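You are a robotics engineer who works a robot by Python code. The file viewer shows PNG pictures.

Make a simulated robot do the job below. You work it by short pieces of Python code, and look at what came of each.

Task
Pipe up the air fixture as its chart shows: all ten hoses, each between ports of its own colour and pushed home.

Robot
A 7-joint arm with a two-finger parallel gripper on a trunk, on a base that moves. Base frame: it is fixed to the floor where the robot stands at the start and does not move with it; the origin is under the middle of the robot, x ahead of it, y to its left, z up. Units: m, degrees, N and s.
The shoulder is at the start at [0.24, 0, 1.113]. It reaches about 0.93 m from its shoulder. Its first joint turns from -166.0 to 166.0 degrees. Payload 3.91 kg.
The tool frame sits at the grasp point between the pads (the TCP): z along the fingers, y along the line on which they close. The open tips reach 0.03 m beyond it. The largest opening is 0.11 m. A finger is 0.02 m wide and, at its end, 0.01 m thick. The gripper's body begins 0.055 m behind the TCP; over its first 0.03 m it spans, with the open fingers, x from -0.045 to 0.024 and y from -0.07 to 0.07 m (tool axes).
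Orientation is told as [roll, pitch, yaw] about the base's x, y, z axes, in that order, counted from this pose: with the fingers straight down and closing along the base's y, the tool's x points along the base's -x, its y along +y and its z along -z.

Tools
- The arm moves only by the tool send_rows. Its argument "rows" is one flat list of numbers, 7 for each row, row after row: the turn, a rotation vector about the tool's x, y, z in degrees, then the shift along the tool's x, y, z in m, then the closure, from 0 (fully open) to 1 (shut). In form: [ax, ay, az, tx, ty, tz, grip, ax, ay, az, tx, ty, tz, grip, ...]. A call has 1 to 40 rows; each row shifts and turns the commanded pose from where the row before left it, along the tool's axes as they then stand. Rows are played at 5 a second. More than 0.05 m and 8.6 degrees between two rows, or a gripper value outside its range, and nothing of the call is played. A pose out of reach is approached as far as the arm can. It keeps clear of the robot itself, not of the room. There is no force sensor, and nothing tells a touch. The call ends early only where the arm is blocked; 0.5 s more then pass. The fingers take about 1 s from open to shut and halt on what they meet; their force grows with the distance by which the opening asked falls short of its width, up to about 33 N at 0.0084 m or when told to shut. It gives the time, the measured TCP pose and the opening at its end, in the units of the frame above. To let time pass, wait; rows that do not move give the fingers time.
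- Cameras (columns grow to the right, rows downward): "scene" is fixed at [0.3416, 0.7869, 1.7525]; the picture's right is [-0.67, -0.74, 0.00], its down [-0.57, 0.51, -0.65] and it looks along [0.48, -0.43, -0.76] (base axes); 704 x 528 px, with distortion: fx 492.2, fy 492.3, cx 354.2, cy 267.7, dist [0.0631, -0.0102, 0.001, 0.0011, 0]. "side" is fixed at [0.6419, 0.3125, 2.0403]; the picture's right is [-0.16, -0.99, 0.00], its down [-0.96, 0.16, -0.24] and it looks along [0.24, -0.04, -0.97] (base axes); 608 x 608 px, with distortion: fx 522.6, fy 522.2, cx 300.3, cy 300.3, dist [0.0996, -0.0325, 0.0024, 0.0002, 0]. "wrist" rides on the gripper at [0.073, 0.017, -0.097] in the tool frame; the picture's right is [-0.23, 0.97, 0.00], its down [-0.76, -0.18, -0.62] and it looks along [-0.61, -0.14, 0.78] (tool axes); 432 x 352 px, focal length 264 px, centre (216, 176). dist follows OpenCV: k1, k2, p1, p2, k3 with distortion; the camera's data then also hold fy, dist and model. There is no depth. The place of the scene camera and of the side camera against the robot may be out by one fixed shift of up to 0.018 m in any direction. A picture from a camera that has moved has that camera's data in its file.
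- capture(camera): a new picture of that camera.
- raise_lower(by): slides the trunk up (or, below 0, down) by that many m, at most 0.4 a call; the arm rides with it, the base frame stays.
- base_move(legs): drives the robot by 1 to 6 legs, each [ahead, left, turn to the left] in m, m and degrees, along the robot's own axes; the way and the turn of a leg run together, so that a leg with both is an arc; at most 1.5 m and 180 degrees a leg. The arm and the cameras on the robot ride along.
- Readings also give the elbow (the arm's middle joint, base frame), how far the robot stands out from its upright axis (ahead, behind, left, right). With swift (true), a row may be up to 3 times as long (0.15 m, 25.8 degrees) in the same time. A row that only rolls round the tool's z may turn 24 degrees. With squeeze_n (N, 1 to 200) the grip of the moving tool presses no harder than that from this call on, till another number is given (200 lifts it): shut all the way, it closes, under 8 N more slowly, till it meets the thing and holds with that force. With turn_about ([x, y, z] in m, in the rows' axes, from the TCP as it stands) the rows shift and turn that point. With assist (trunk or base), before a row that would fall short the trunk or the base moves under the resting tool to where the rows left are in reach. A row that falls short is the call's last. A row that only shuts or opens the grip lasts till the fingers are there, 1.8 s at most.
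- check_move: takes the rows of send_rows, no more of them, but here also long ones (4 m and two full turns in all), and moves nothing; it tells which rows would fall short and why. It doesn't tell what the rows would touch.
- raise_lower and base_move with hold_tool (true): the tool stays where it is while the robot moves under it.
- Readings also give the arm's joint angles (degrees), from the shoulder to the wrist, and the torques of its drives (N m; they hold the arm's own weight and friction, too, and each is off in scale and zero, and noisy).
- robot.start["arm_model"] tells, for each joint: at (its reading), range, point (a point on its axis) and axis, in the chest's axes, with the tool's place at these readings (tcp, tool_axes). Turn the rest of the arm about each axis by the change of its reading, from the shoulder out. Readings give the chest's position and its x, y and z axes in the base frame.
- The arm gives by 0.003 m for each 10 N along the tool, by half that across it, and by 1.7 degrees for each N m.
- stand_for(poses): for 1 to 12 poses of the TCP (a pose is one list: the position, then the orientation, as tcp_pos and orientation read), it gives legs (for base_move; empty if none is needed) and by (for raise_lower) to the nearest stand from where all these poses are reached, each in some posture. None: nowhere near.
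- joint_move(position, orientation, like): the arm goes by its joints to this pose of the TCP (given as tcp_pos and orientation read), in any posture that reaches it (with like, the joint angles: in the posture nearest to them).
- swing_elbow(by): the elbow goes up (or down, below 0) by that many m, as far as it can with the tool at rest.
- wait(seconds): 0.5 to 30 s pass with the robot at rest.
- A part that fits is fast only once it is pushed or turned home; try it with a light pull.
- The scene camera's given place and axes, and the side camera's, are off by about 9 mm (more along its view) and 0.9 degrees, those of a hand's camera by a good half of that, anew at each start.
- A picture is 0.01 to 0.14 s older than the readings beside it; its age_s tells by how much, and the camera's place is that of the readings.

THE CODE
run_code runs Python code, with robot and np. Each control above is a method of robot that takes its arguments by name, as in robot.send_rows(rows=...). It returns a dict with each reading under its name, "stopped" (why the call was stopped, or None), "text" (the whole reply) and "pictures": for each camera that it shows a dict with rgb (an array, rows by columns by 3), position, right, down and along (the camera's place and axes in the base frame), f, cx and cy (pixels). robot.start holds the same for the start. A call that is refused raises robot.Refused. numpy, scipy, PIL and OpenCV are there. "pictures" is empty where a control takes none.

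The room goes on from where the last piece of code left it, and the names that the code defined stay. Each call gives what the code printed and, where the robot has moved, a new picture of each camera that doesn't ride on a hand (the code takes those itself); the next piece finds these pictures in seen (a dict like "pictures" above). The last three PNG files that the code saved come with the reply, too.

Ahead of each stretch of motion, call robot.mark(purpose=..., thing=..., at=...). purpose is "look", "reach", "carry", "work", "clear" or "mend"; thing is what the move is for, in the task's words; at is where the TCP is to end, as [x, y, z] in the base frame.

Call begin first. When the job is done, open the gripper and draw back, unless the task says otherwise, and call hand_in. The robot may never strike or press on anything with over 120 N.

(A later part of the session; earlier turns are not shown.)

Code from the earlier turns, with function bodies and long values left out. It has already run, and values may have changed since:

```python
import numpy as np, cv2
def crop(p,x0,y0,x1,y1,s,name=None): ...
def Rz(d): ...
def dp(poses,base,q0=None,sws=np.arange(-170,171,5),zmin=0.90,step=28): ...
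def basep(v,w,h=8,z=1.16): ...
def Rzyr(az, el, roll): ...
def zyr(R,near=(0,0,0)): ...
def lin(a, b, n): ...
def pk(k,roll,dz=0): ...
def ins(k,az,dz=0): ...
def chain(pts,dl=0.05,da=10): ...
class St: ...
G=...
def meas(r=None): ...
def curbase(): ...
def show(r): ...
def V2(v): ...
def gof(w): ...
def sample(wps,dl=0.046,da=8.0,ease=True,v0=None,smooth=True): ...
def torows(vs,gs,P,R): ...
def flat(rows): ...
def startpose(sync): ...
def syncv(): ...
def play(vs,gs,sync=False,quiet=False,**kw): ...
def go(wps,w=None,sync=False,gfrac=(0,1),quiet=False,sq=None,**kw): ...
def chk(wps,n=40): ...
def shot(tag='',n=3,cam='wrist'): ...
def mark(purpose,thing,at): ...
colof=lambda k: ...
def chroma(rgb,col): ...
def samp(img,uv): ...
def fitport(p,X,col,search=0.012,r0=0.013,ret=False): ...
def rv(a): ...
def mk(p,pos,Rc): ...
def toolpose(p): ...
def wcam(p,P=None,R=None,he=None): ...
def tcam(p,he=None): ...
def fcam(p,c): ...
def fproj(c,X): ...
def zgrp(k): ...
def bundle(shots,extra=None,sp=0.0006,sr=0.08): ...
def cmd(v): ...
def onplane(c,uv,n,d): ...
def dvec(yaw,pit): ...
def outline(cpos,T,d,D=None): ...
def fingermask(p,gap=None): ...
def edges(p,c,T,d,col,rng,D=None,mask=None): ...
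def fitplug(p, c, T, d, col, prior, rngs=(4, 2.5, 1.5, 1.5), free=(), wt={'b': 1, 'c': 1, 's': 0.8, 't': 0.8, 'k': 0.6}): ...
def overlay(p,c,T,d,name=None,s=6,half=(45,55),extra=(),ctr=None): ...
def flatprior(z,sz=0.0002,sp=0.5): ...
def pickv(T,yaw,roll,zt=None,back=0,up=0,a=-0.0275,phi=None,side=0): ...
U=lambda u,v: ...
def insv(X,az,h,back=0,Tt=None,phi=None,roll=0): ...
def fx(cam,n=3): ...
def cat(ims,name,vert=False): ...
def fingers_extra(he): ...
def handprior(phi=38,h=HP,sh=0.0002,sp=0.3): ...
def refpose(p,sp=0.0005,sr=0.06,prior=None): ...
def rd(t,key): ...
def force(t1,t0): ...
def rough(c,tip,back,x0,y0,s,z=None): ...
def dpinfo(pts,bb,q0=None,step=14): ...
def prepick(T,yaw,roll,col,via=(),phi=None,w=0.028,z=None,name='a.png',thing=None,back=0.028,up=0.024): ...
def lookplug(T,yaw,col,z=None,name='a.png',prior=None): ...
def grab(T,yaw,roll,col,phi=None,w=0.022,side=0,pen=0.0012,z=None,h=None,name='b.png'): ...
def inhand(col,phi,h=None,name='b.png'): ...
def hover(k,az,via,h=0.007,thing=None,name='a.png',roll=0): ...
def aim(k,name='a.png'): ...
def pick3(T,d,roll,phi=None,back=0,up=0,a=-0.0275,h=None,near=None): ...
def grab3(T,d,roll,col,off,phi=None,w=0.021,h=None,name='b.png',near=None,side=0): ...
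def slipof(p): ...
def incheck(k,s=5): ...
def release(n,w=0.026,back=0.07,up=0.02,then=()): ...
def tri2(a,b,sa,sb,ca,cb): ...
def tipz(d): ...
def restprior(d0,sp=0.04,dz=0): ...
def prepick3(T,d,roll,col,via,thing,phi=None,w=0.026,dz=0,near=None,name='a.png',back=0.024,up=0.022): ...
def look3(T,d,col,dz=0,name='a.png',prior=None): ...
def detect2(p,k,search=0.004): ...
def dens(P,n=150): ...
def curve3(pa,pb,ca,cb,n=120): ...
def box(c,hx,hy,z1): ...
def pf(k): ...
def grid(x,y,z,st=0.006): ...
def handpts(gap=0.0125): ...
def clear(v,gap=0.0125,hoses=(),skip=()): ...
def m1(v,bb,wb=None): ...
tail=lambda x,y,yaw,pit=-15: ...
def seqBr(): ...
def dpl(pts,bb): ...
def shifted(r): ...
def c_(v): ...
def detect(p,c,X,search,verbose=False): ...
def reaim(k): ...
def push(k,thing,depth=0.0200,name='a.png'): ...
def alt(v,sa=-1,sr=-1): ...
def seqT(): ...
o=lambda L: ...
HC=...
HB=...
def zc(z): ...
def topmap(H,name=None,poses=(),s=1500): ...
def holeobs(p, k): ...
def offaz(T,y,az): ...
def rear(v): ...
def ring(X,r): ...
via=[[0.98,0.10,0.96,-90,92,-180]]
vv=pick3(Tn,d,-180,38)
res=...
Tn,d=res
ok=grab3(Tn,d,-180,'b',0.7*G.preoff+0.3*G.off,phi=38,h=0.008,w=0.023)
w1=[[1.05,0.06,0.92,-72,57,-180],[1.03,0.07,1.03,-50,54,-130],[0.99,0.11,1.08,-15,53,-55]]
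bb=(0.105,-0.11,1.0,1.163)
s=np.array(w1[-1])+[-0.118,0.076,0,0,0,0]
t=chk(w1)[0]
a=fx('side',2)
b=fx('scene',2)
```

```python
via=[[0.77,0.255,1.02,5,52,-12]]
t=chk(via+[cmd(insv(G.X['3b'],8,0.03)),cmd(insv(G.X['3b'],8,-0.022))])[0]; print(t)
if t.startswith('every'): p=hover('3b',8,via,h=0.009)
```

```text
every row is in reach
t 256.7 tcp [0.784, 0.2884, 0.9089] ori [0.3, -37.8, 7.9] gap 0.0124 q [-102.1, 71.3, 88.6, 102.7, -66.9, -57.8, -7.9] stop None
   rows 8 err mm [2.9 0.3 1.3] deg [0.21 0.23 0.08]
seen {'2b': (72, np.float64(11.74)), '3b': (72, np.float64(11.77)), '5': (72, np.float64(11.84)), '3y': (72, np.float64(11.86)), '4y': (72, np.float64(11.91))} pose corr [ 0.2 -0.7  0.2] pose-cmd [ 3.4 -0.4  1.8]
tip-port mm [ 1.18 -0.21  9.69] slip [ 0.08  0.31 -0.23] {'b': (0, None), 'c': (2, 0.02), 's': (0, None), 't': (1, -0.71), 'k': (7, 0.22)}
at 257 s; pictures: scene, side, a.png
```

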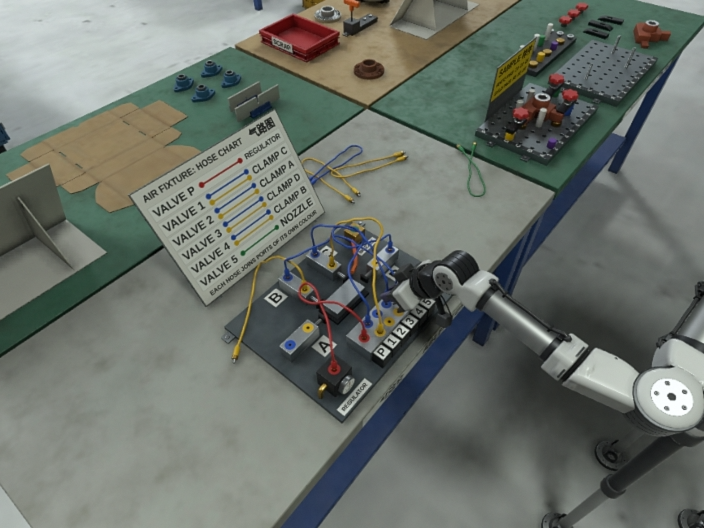

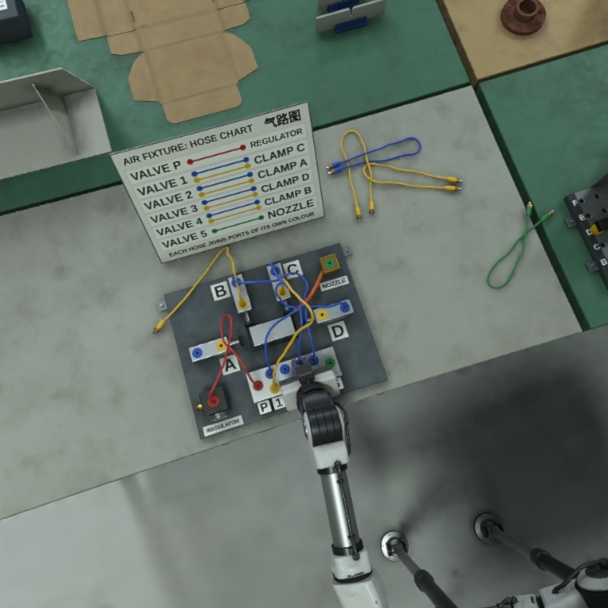

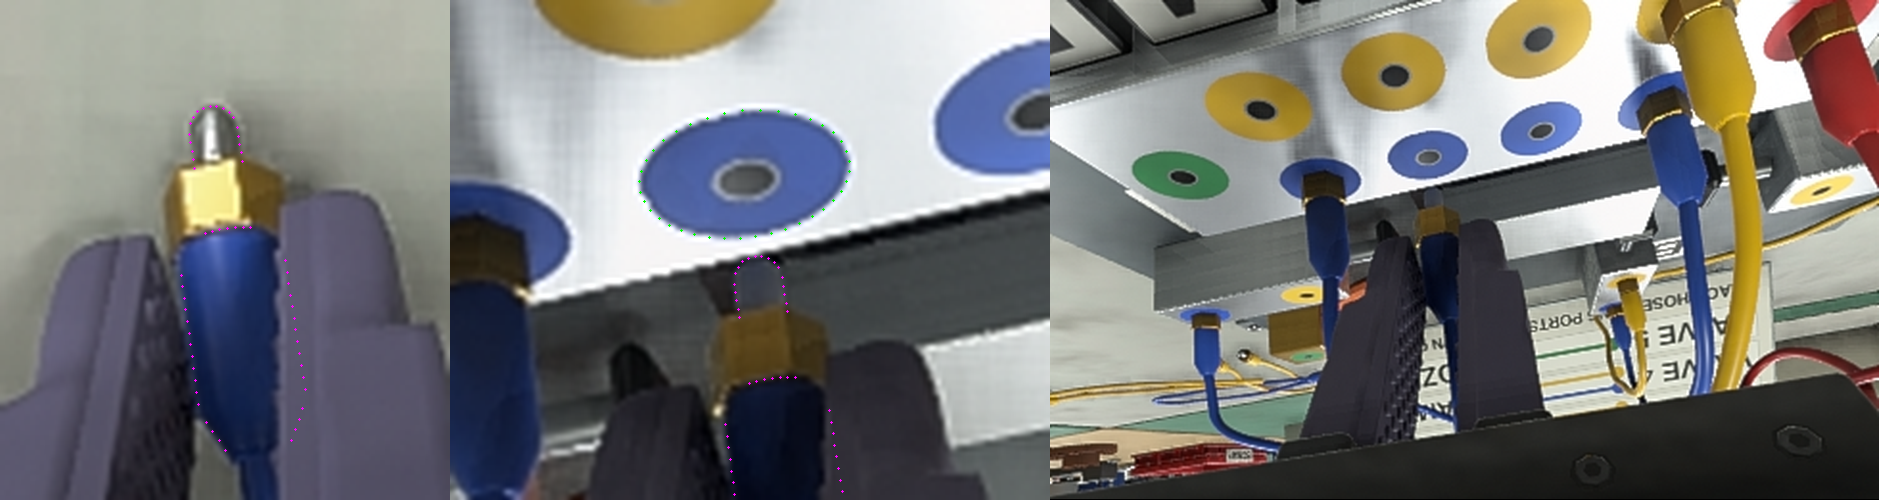

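```python
ok=push('3b','blue plug into valve 3'); print(ok,G.done)
a=fx('side',6); b=fx('scene',6)
cat([crop(a,315,115,475,235,5),crop(b,290,125,420,215,6.6)],'b.png')
```

```text
slip reading before -0.2 bias -0.1
  seen 6 tip-port mm [  0.54   0.06 -10.28] slip mm 0.1 F [-0.2 -0.6 23.2] gap 0.0124
  hand at -10.18
  seen 6 tip-port mm [  0.42   0.02 -10.19] slip mm 0.0 F [ 3.4  2.3 -4.5] gap 0.0124
t 259.3 tcp [0.7818, 0.2888, 0.8895] ori [0.3, -38.0, 8.0] gap 0.0124 q [-102.5, 69.2, 89.7, 102.1, -65.0, -56.8, -7.1] stop None
  hand at -10.19
True {'Bb', 'Cy', '1y', 'Db', '3b', 'P', 'By', '1b', '4b', 'R', 'Cb'}
at 259 s; pictures: scene, side, a.png, b.png
```

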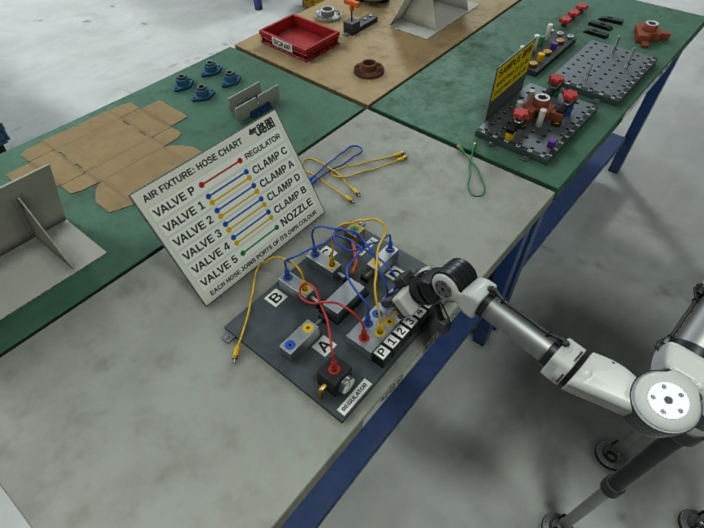

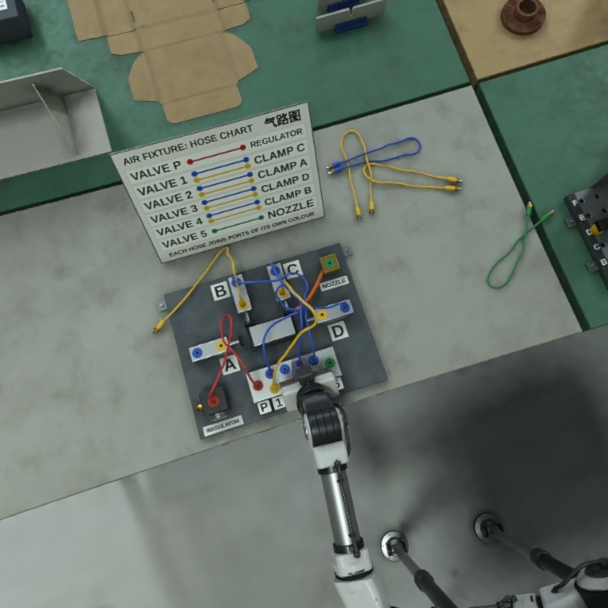

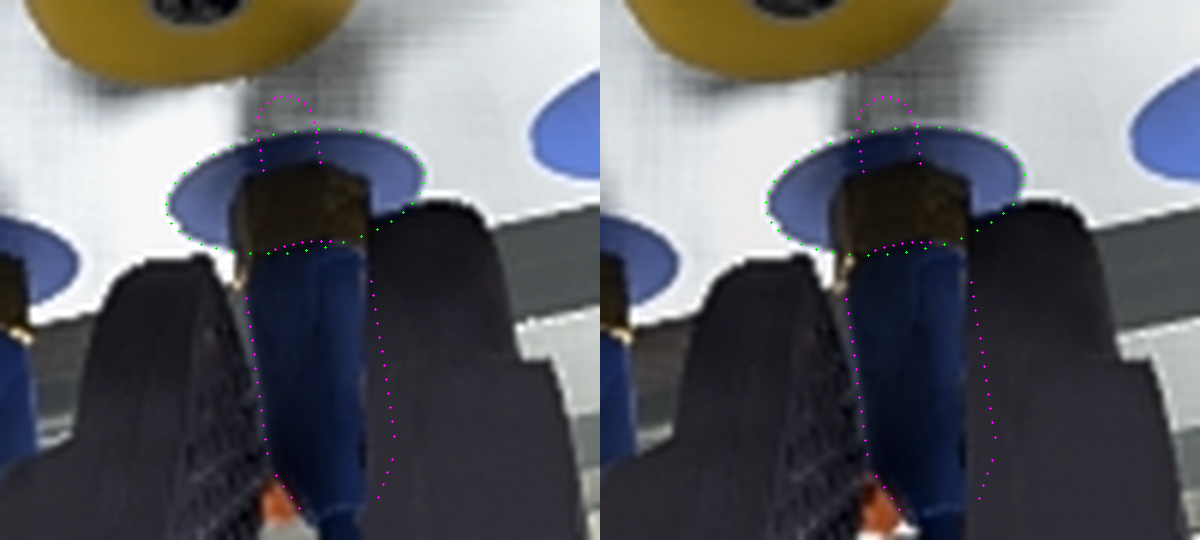

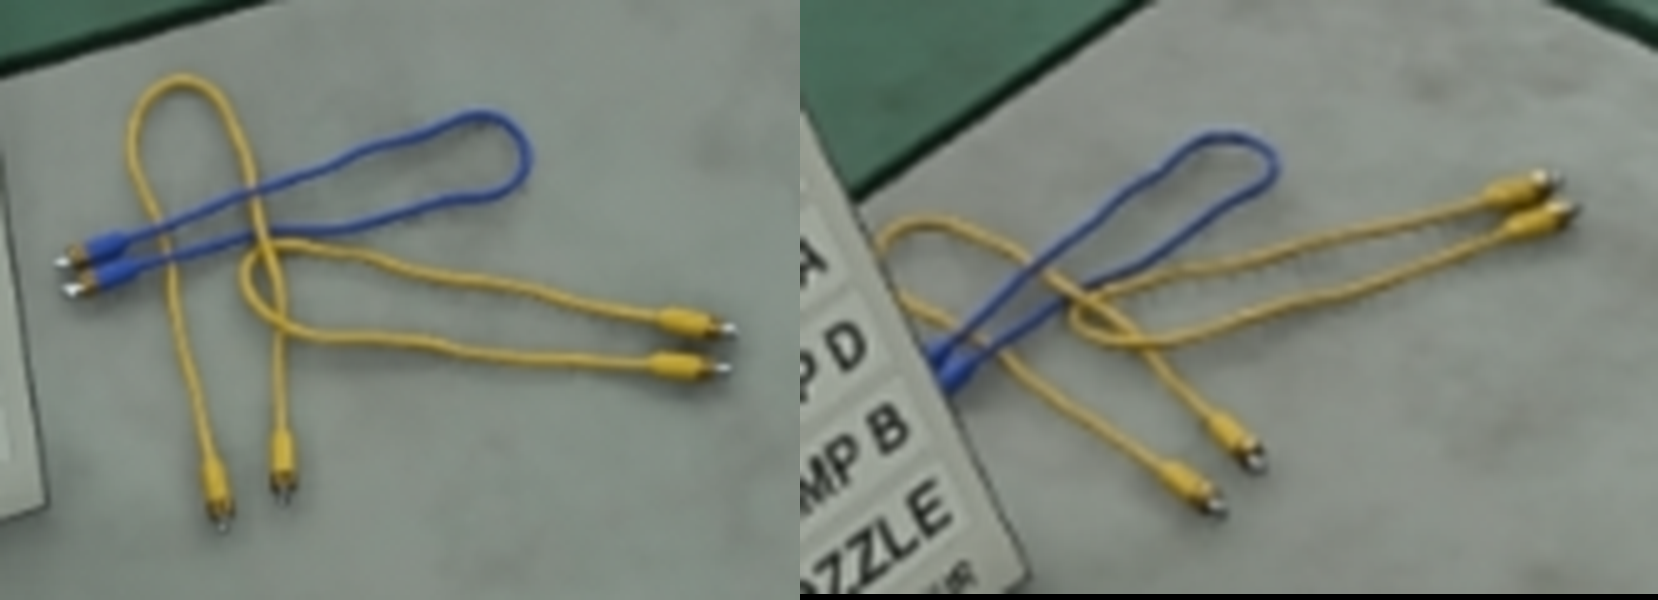

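```python
TY,yY=rough(a,(731,369),(648,365),315,115,5); TY2,yY2=rough(a,(736,330),(656,319),315,115,5); print(TY,yY,TY2,yY2)
for vv in (0.31,0.33,0.35):
    print(vv,[(by,round(m1(pickv(TY,yY,-180,phi=38),((vv-by*0.1392)/0.9903,by,1.3,1.163)))) for by in (-0.25,-0.18,-0.12,-0.06,0.0,0.06)])
crop(a,260,250,380,400,6,'a.png'); crop(b,290,190,420,340,6,'b.png')
```

```text
[ 1.1827 -0.1932  0.8058] -103.27350183264147 [ 1.2034 -0.2007  0.8058] -108.98713250036323
0.31 [(-0.25, 18), (-0.18, 27), (-0.12, 29), (-0.06, 33), (0.0, 35), (0.06, 35)]
0.33 [(-0.25, 23), (-0.18, 29), (-0.12, 33), (-0.06, 36), (0.0, 36), (0.06, 36)]
0.35 [(-0.25, 27), (-0.18, 30), (-0.12, 34), (-0.06, 34), (0.0, 34), (0.06, 35)]
at 259 s; pictures: a.png, b.png
```

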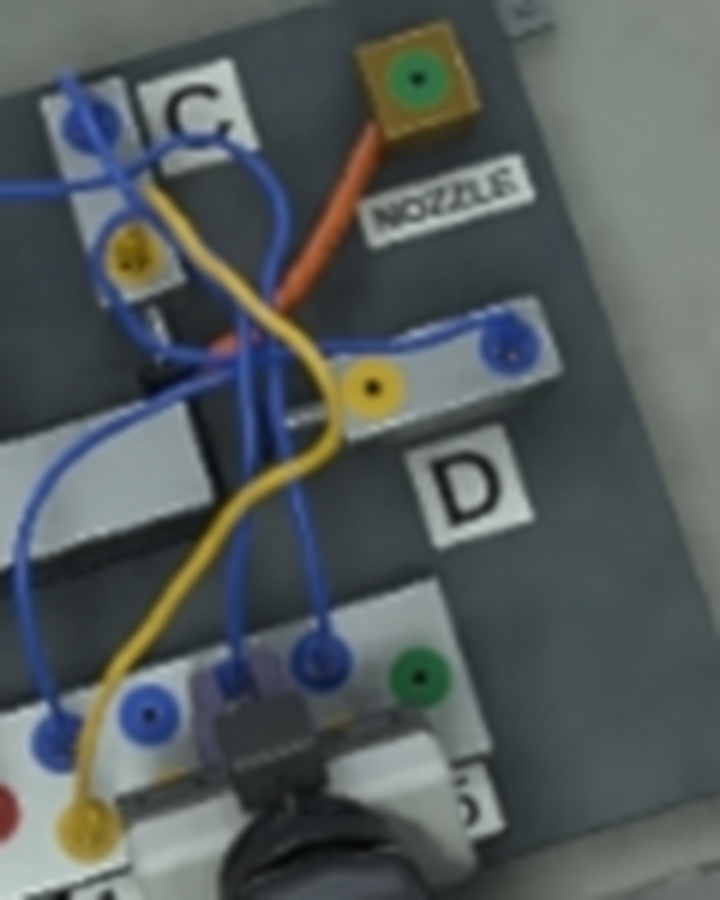

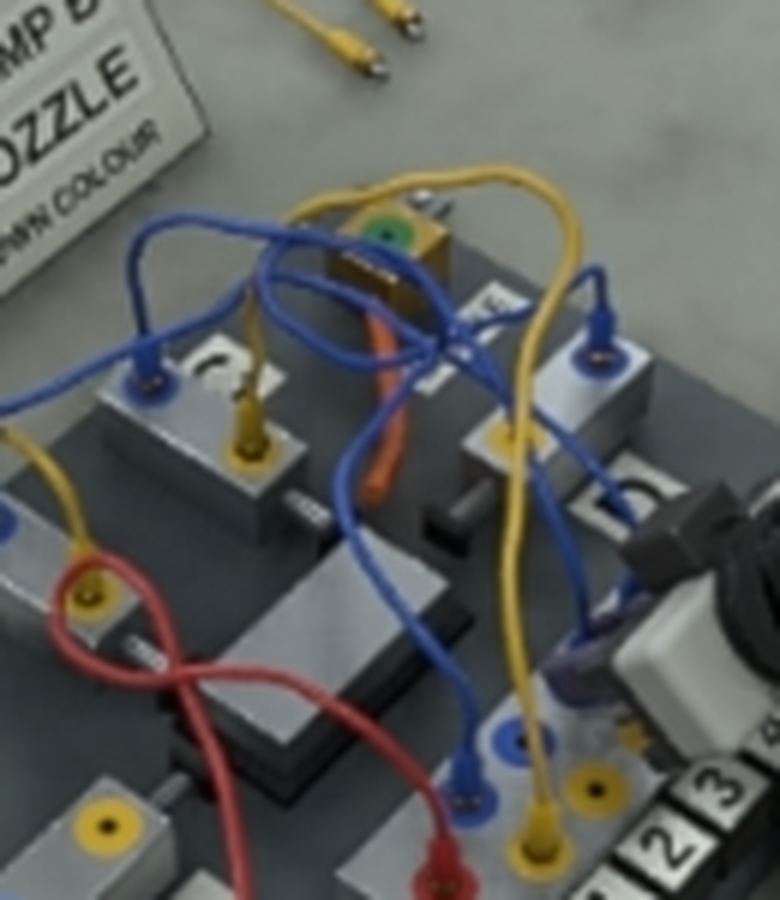

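```python
vn=G.v0+[0,0,G.n,0,0,0]; z_=V2(vn)[1][:,2]
mark('clear','blue plug in valve 3',vn[:3]-0.07*z_+[0,0,0.03])
ok=release(G.n,w=0.022,back=0.07,up=0.03)
mark('reach','yellow hose for clamp D',pickv(TY,yY,-180,phi=38))
w1=[[0.745,0.15,1.04,-5,50,-45],[0.87,0.0,1.03,-55,46,-130],[0.96,-0.08,0.95,-100,39,-180]]
t=chk(w1)[0]; print(t)
if ok and t.startswith('every') and go(w1,w=0.016):
    shifted(robot.base_move(legs=[[0.235,0.0,0]]))
    v=cmd(pickv(TY,yY,-180,phi=38,back=0.04,up=0.022))
    t=chk([v,cmd(pickv(TY,yY,-180,phi=38))])[0]; print(t)
    if t.startswith('every') and go([v],w=0.016):
        res=lookplug(TY,yY,'y'); print(G.r['elbow'])
```

```text
t 261.4 tcp [0.738, 0.2811, 0.9735] ori [0.3, -38.0, 7.9] gap 0.0227 q [-108.8, 76.1, 84.1, 111.6, -73.0, -63.1, -9.2] stop None
   rows 6 err mm [ 0.8 -1.2  0.8] deg [0.23 0.03 0.08]
every row is in reach
t 265.3 tcp [0.9604, -0.0796, 0.9484] ori [0.0, 51.2, 80.2] gap 0.0164 q [-40.4, 73.4, 71.7, 52.0, -117.0, -94.3, -91.2] stop None
   rows 18 err mm [ 0.4  0.4 -1.6] deg [-0.2   0.03  0.2 ]
t 267.4 tcp [1.2001, -0.0773, 0.949] ori [0.2, 51.0, 80.2] gap 0.0164 q [-40.4, 73.5, 71.7, 52.0, -116.9, -94.3, -91.3] stop None
[0.3399, -0.109, 0.6] [0.4836, -0.1122, 1.1625] [-0.677, 0.006]
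every row is in reach
t 269.1 tcp [1.2024, -0.1105, 0.8486] ori [0.1, 52.0, 77.1] gap 0.0164 q [-32.3, 67.0, 71.6, 40.2, -112.8, -92.5, -80.1] stop None
   rows 4 err mm [ 2.1 -0.4  0.6] deg [0.01 0.06 0.29]
plug [ 1.1782 -0.192   0.8056] yaw -106.1 {'b': (16, -0.29), 'c': (4, -0.2), 's': (8, 0.05), 't': (9, 0.23), 'k': (3, -0.5)} | free fit z 0.8124 pitch -5.0 | pose-cmd [ 2.2 -1.2  1.4]
[0.8798, 0.0395, 1.0318]
at 269 s; pictures: scene, side, a.png
```

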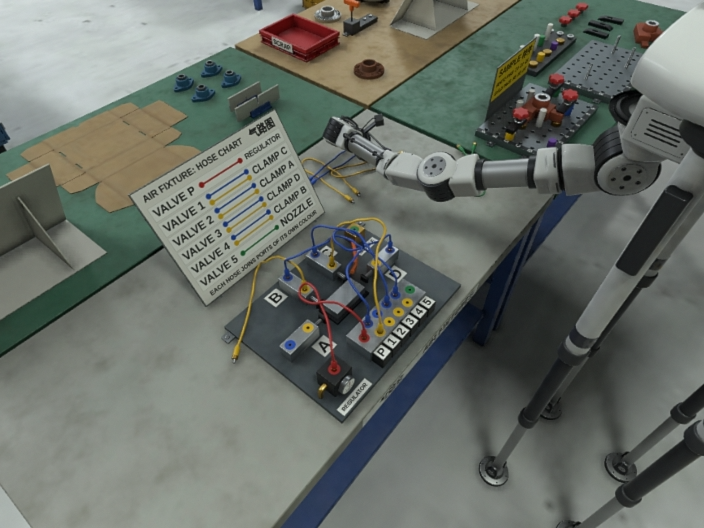

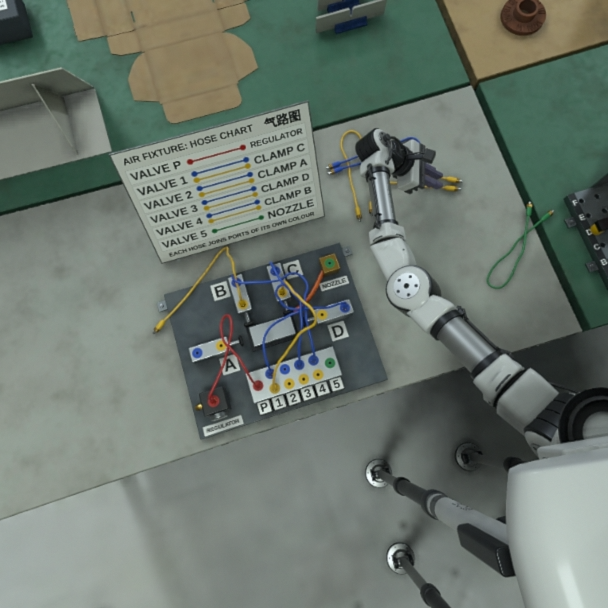

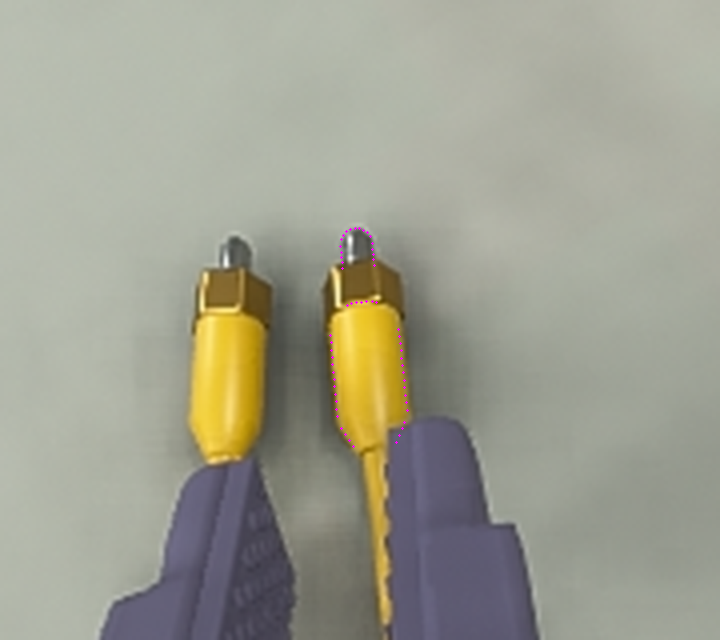

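```python
r1=lookplug(res[0],res[1],'y',name='a.png')
r2=lookplug(TY2+(res[0]-TY),yY2-2,'y',name='b.png')
dl_=r2[0]-r1[0]; print(Rz(-r1[1])@dl_)
crop(G.pre,150,60,280,190,7,'c.png')
```

```text
plug [ 1.1782 -0.1921  0.8056] yaw -106.2 {'b': (19, -0.38), 'c': (4, -0.2), 's': (8, 0.04), 't': (9, 0.24), 'k': (4, -0.5)} | free fit z 0.8123 pitch -5.0 | pose-cmd [ 2.2 -1.2  1.4]
plug [ 1.1979 -0.2007  0.8057] yaw -112.7 {'b': (24, -0.04), 'c': (6, -0.07), 's': (8, -0.09), 't': (8, 0.06), 'k': (2, -1.08)} | free fit z 0.8080 pitch -2.7 | pose-cmd [ 2.2 -1.2  1.4]
[0.0028 0.0214 0.0001]
at 269 s; pictures: a.png, b.png, c.png
```

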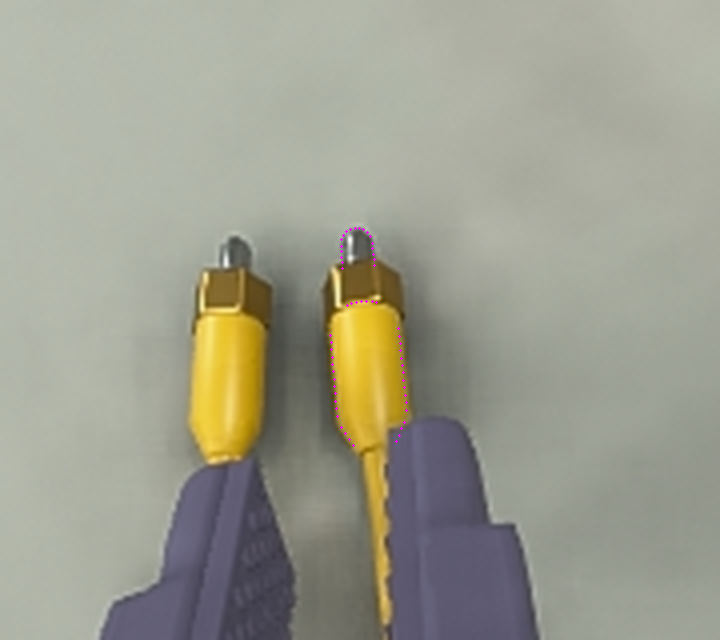

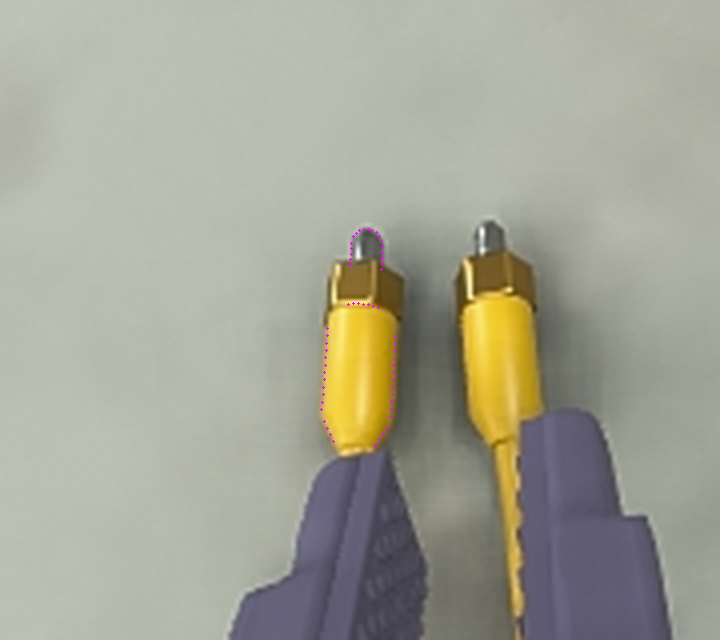

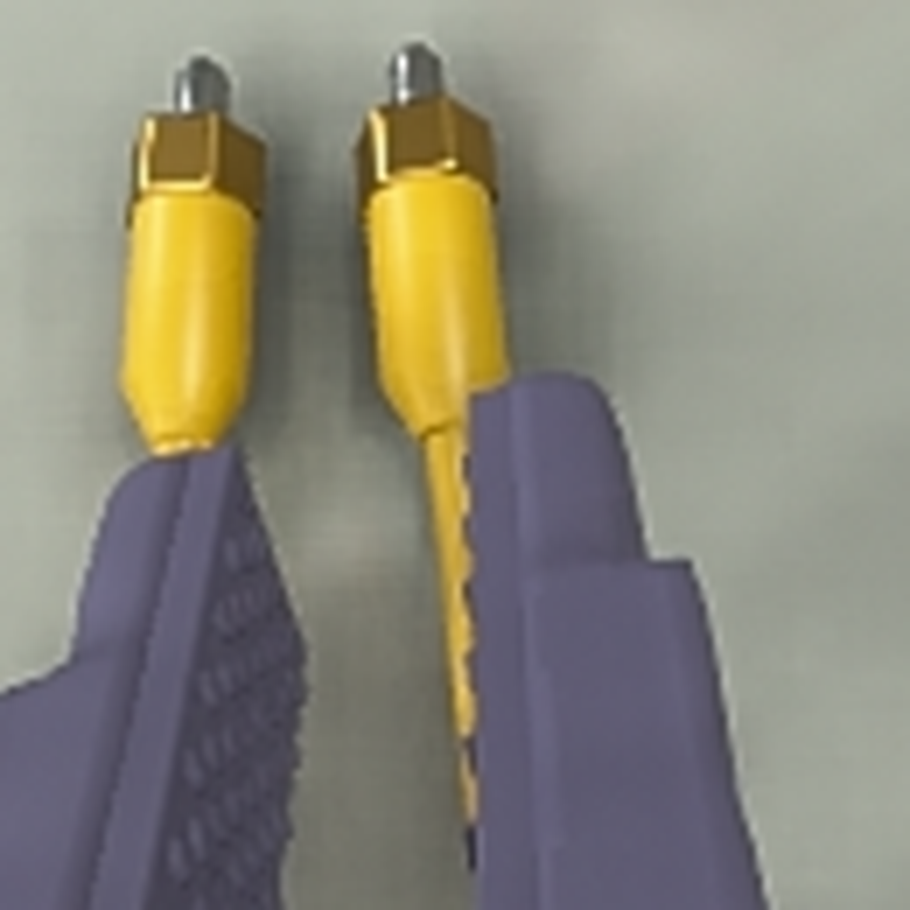

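```python
def grabtwin(T,yaw,roll,col,phi,back=0.017,w0=0.016,w1=0.024,side=0,pen=0.0012):
    off=np.r_[G.preoff[:2],0.5*(G.preoff[2]+G.off[2])]
    def f(bk,up,sd=0): v=pickv(T,yaw,roll,back=bk,up=up,phi=phi,side=sd); v[:3]-=off; return v
    vs=[f(back+0.008,0.014,side),f(back+0.002,0.006,side),f(back,0.0015,side),f(back,0.0012,side),f(back*0.6,0.0008),f(back*0.25,0.0003),f(0,-pen),f(0,-pen),f(0,-pen)]
    gs=[gof(w0)]*3+[gof(w1)]*5+[1.0]
    play(vs,gs)
    return inhand(col,phi)
ok=grabtwin(r1[0]+[0,0.0005,0],r1[1],-180,'y',38); print(ok)
```

```text
t 271.8 tcp [1.1902, -0.147, 0.8263] ori [0.1, 51.9, 74.1] gap 0.0126 q [-31.4, 65.2, 74.7, 43.2, -113.8, -89.9, -79.8] stop None
   rows 9 err mm [ 1.6 -0.2  1.7] deg [0.11 0.03 0.18]
in hand [11.9192  0.0846 49.3233] a 28.3 dy 0.002 {'b': (0, None), 'c': (3, -0.04), 's': (7, -0.03), 't': (8, 0.01), 'k': (1, -1.13)} gap 0.0126 pose-cmd [ 1.6 -1.1  2.5] corner z 0.8004
True
at 272 s; pictures: scene, side, b.png
```

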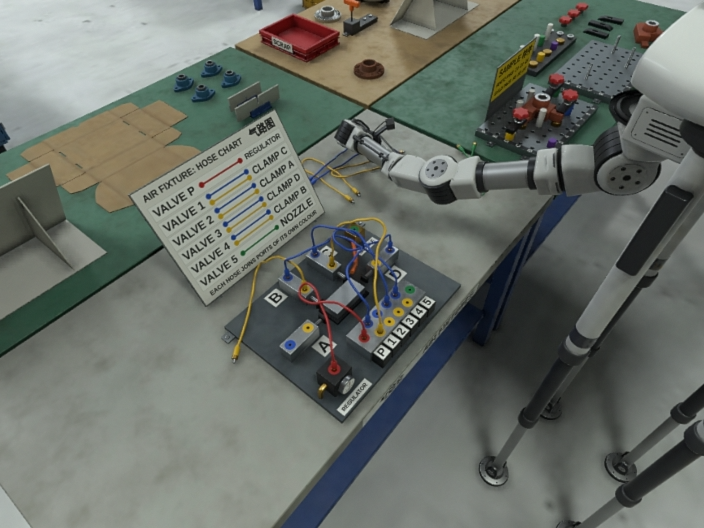

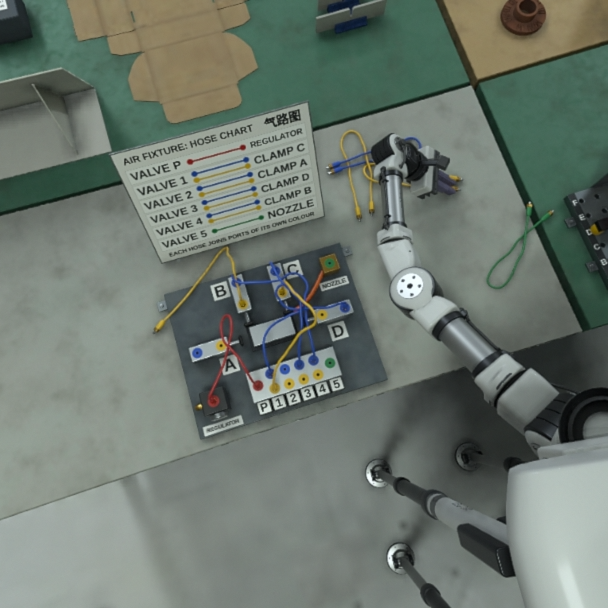

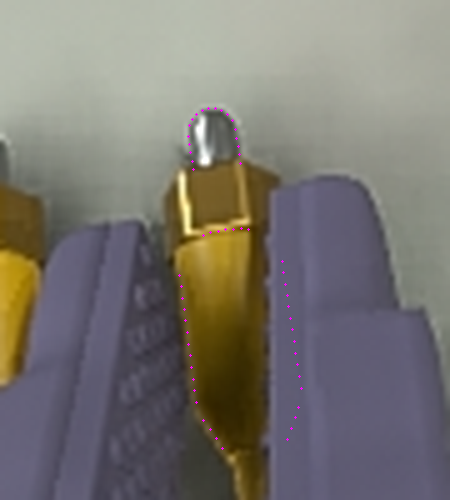

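```python
mark('carry','yellow hose to clamp D',insv(G.X['Dy'],50,-0.01))
w1=[[1.188,-0.15,0.90,-104,38,-180],[1.18,-0.13,1.06,-85,40,-175],[1.18,-0.10,1.25,-60,42,-155]]
t=chk(w1)[0]; print(t)
if t.startswith('every'): go(w1)
a=fx('side',3); b=fx('scene',3)
cat([crop(a,300,60,500,260,4),crop(b,270,30,470,230,4)],'a.png')
for az in (25,35,45,55,65): print(az,clear(insv(G.X['Dy'],az,-0.011)))
```

```text
every row is in reach
t 274.5 tcp [1.1823, -0.0998, 1.2508] ori [-24.9, 42.6, 85.1] gap 0.0126 q [-52.4, 94.3, 59.4, 82.2, -112.8, -77.8, -129.2] stop None
   rows 11 err mm [2.3 0.2 0.8] deg [-0.24  0.2  -0.19]
25 {'fing': '5 box6', 'body': '25 4b', 'cam': '38 box0', 'wrist': '85 4b'}
35 {'fing': '5 box6', 'body': '31 4b', 'cam': '49 box0', 'wrist': '95 4b'}
45 {'fing': '5 box6', 'body': '31 Db', 'cam': '69 box0', 'wrist': '104 Db'}
55 {'fing': '5 box6', 'body': '26 Db', 'cam': '79 box9', 'wrist': '100 Db'}
65 {'fing': '5 box6', 'body': '22 Db', 'cam': '76 Db', 'wrist': '97 Db'}
at 278 s; pictures: scene, side, a.png
```

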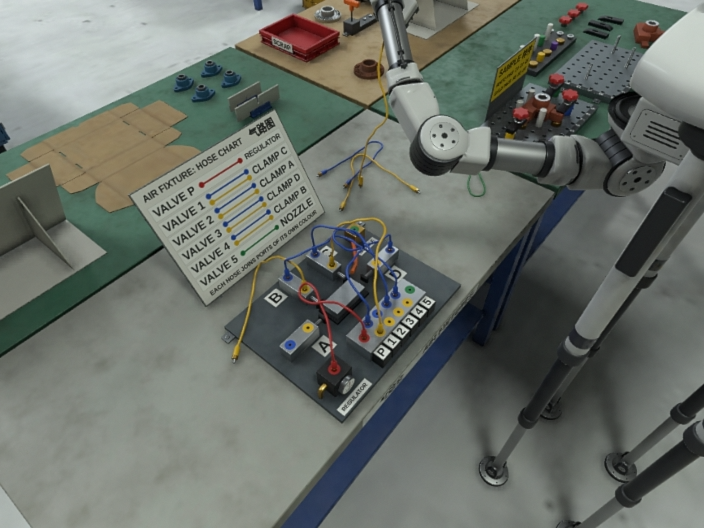

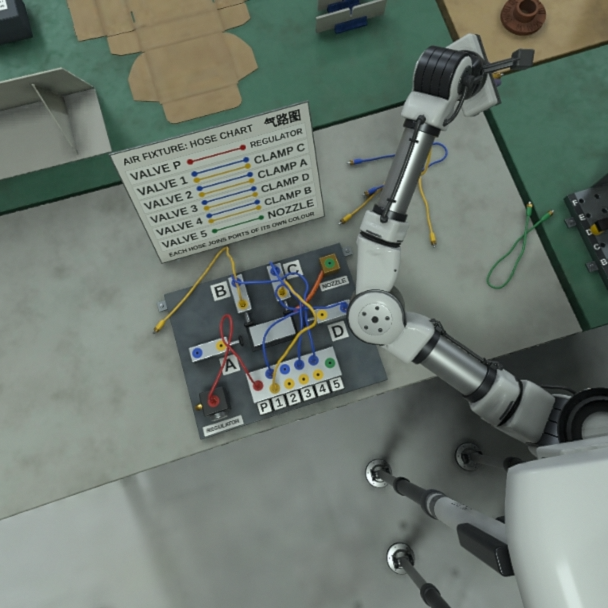

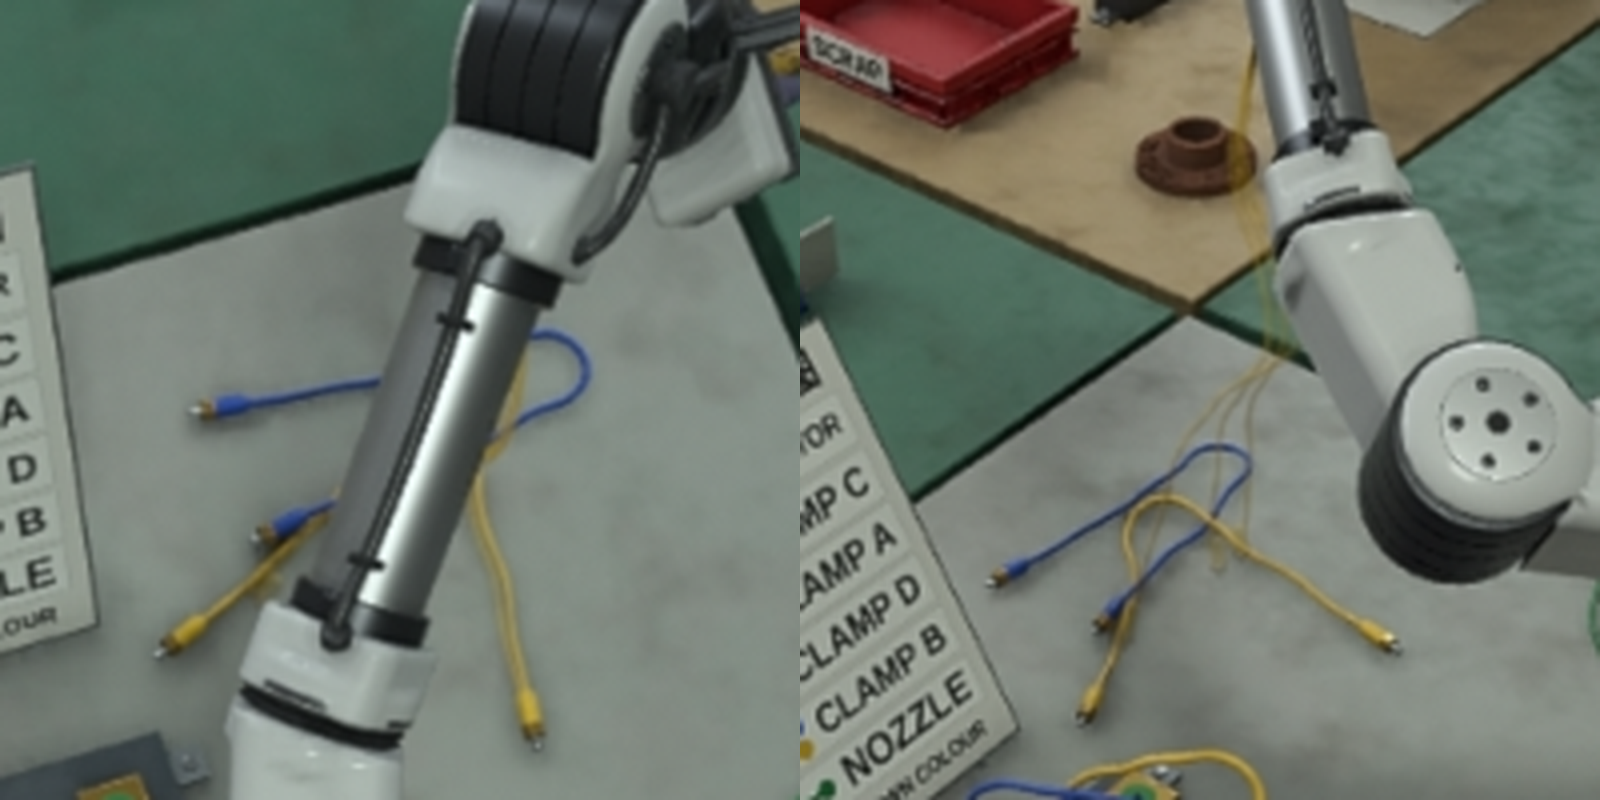

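```python
shifted(robot.base_move(legs=[[-0.22,-0.05,0]]))
AZ=48
w2=[[0.97,-0.13,1.26,-25,46,-85],[0.97,-0.11,1.26,8,50,0],[0.96,-0.09,1.25,28,32,72],[0.94,-0.03,1.16,38,36,42],[0.90,0.08,1.04,45,46,14]]
w3=[cmd(insv(G.X['Dy'],AZ,0.035,back=0.055)),cmd(insv(G.X['Dy'],AZ,0.012,back=0.018)),cmd(insv(G.X['Dy'],AZ,0.009))]
print(chk(w2+w3+[cmd(insv(G.X['Dy'],AZ,-0.021))])[0])
print(dpl([G.v]+[np.array(v,float) for v in w2]+w3,curbase()))
for v in w2: print(v,rear(v).round(2))
print(w3)
```

```text
t 284.4 tcp [0.963, -0.1523, 1.2506] ori [-25.0, 42.7, 85.3] gap 0.0126 q [-52.4, 94.2, 59.5, 82.2, -112.7, -77.7, -129.2] stop None
[0.1232, -0.168, 0.9] [0.2639, -0.1641, 1.1584] [-0.674, 0.009]
every row is in reach
m 19 at 25/39 [-54, 104, 70, 107, -52, -93, -3]
[0.97, -0.13, 1.26, -25, 46, -85] [-0.2   0.77  0.6 ]
[0.97, -0.11, 1.26, 8, 50, 0] [-0.03 -0.    1.  ]
[0.96, -0.09, 1.25, 28, 32, 72] [-0.23 -0.78  0.58]
[0.94, -0.03, 1.16, 38, 36, 42] [-0.04 -0.55  0.83]
[0.9, 0.08, 1.04, 45, 46, 14] [ 0.02 -0.19  0.98]
[array([ 0.8553,  0.1614,  0.9286, 48.    , 52.    ,  0.    ]), array([ 0.8801,  0.1889,  0.9056, 48.    , 52.    ,  0.    ]), array([ 0.8921,  0.2023,  0.9026, 48.    , 52.    ,  0.    ])]
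at 285 s; pictures: scene, side
```

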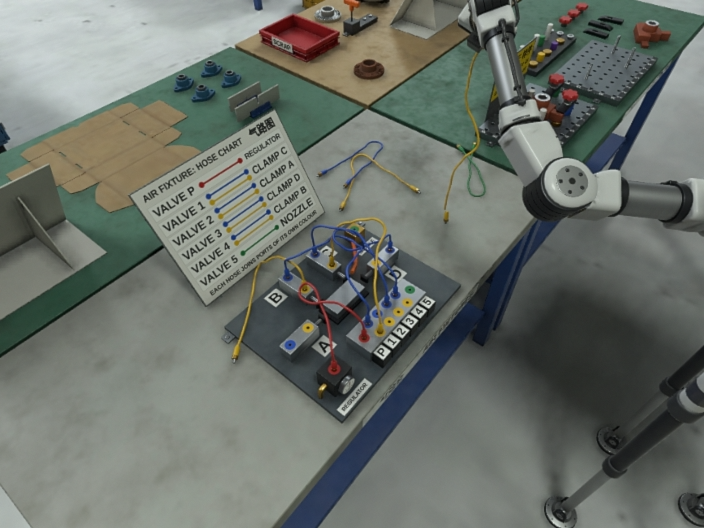

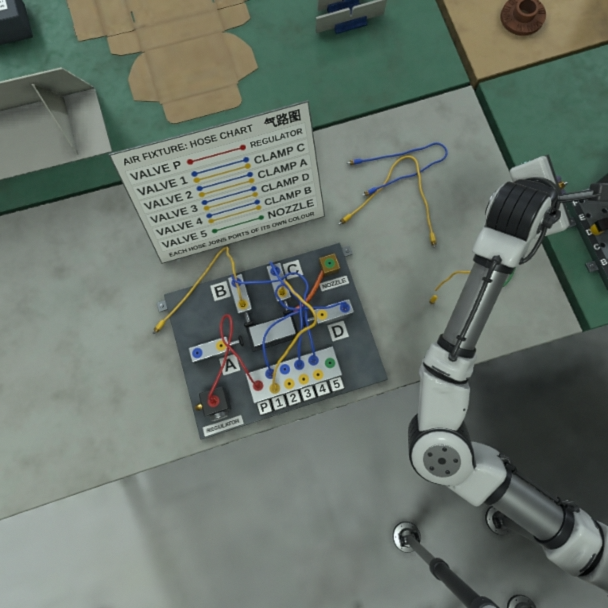

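```python
w2=[[0.98,-0.13,1.25,-25,50,-85],[0.98,-0.11,1.24,8,57,0],[0.97,-0.09,1.24,28,34,72],[0.95,-0.04,1.16,38,35,48],[0.91,0.06,1.05,45,43,22]]
t=chk(w2)[0]; print(t)
if t.startswith('every'): go(w2)
a=fx('side',1); b=fx('scene',1)
cat([crop(a,300,180,500,380,4),crop(b,320,120,520,320,4)],'a.png')
```

```text
every row is in reach
t 297.0 tcp [0.9131, 0.0614, 1.0507] ori [22.2, -42.7, 14.3] gap 0.0126 q [-69.5, 85.6, 82.4, 112.3, -41.7, -93.5, -59.2] stop None
   rows 32 err mm [3.1 1.4 0.7] deg [0.22 0.05 0.16]
at 297 s; pictures: scene, side, a.png
```

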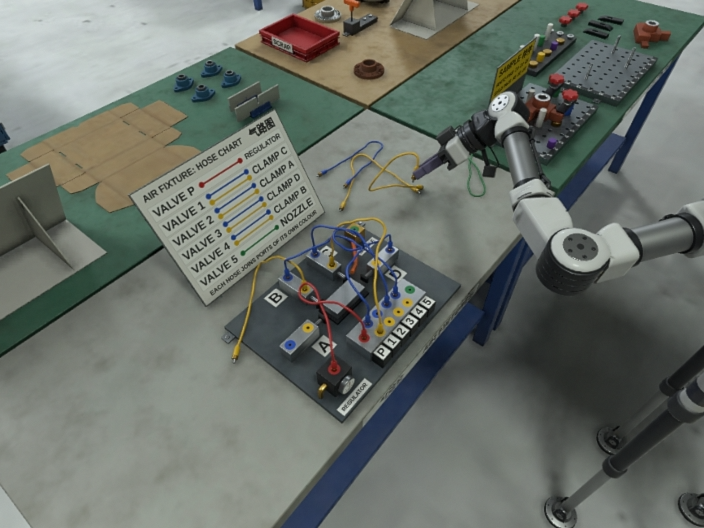

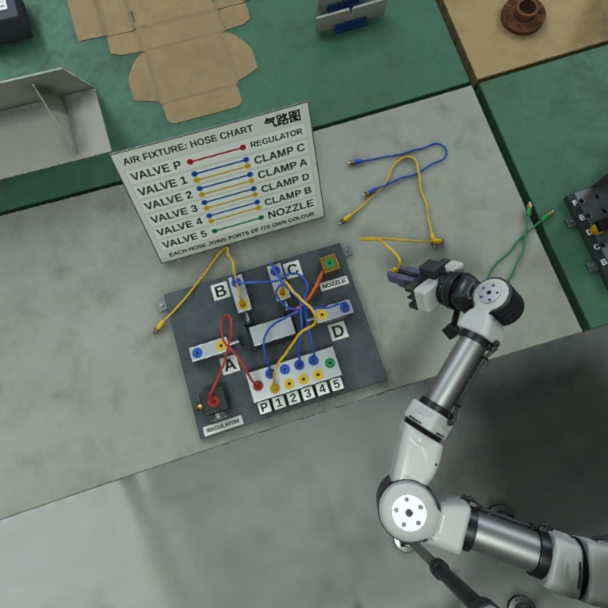

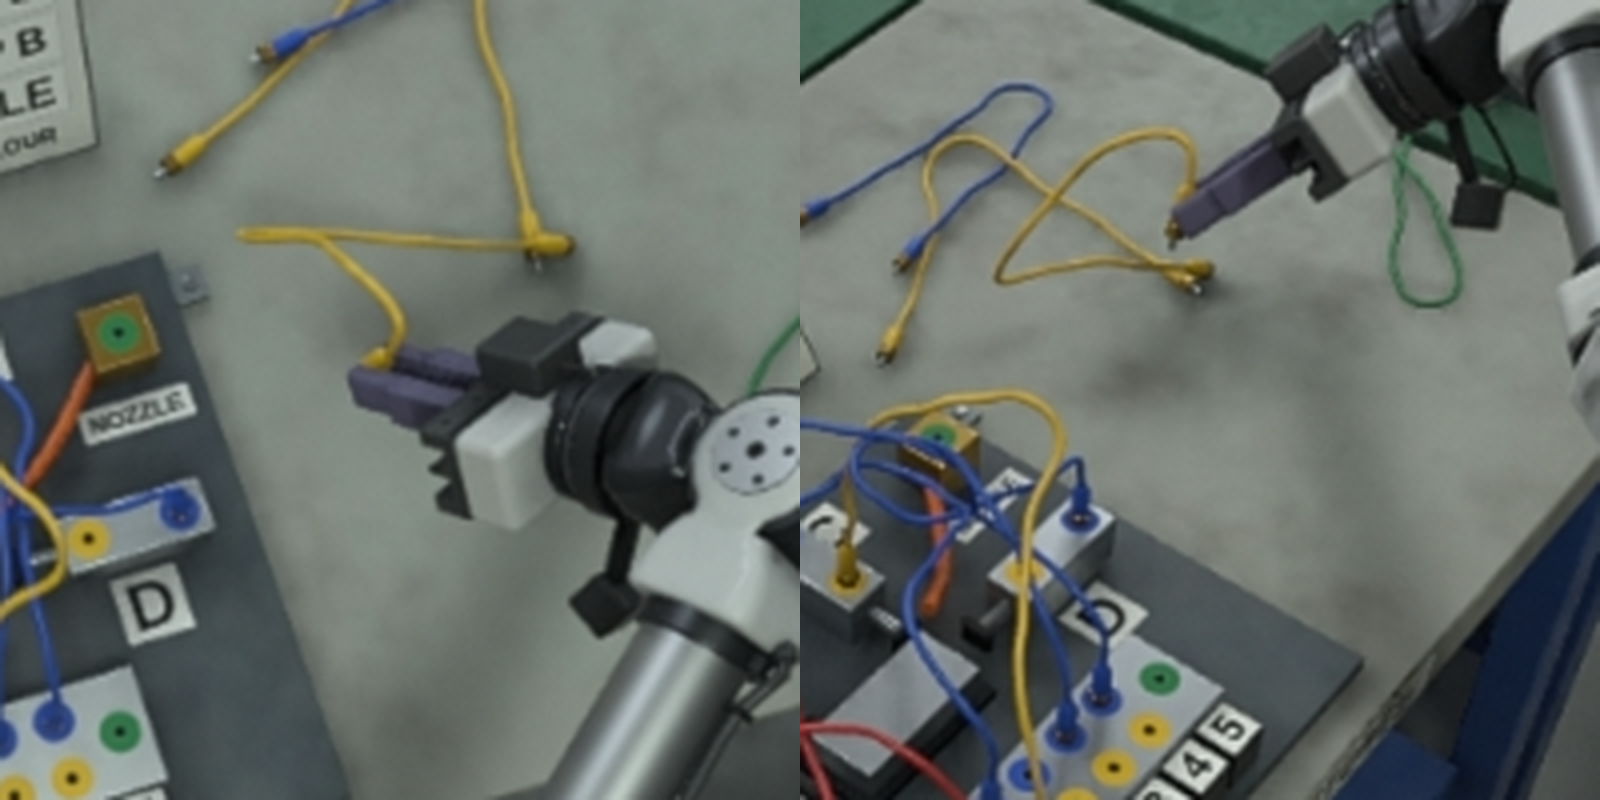

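```python
AZ=45
w3=[[0.85,0.125,0.99,45,49,8],cmd(insv(G.X['Dy'],AZ,0.03,back=0.052)),cmd(insv(G.X['Dy'],AZ,0.012,back=0.018)),cmd(insv(G.X['Dy'],AZ,0.009))]
t=chk(w3+[cmd(insv(G.X['Dy'],AZ,-0.021))])[0]; print(t)
if t.startswith('every') and go(w3): p=aim('Dy')
a=fx('side',2); b=fx('scene',2)
cat([crop(a,260,200,410,350,5.3),crop(b,300,160,450,310,5.3)],'b.png')
```

```text
every row is in reach
t 298.8 tcp [0.8927, 0.2044, 0.9052] ori [0.2, -37.9, 44.8] gap 0.0126 q [-81.1, 70.8, 86.7, 97.5, -38.5, -76.2, -61.3] stop None
   rows 7 err mm [1.4 1.4 2.6] deg [ 0.04  0.18 -0.08]
seen {'Dy': (64, np.float64(11.7))} pose corr [ 1.4 -0.6  0.6] pose-cmd [2.2 0.4 3.6]
tip-port mm [ 0.12  0.36 11.58] slip [-0.31 -0.07 -0.39] {'b': (0, None), 'c': (4, 0.04), 's': (6, 0.18), 't': (1, -0.1), 'k': (7, -0.02)}
at 299 s; pictures: scene, side, a.png, b.png
```

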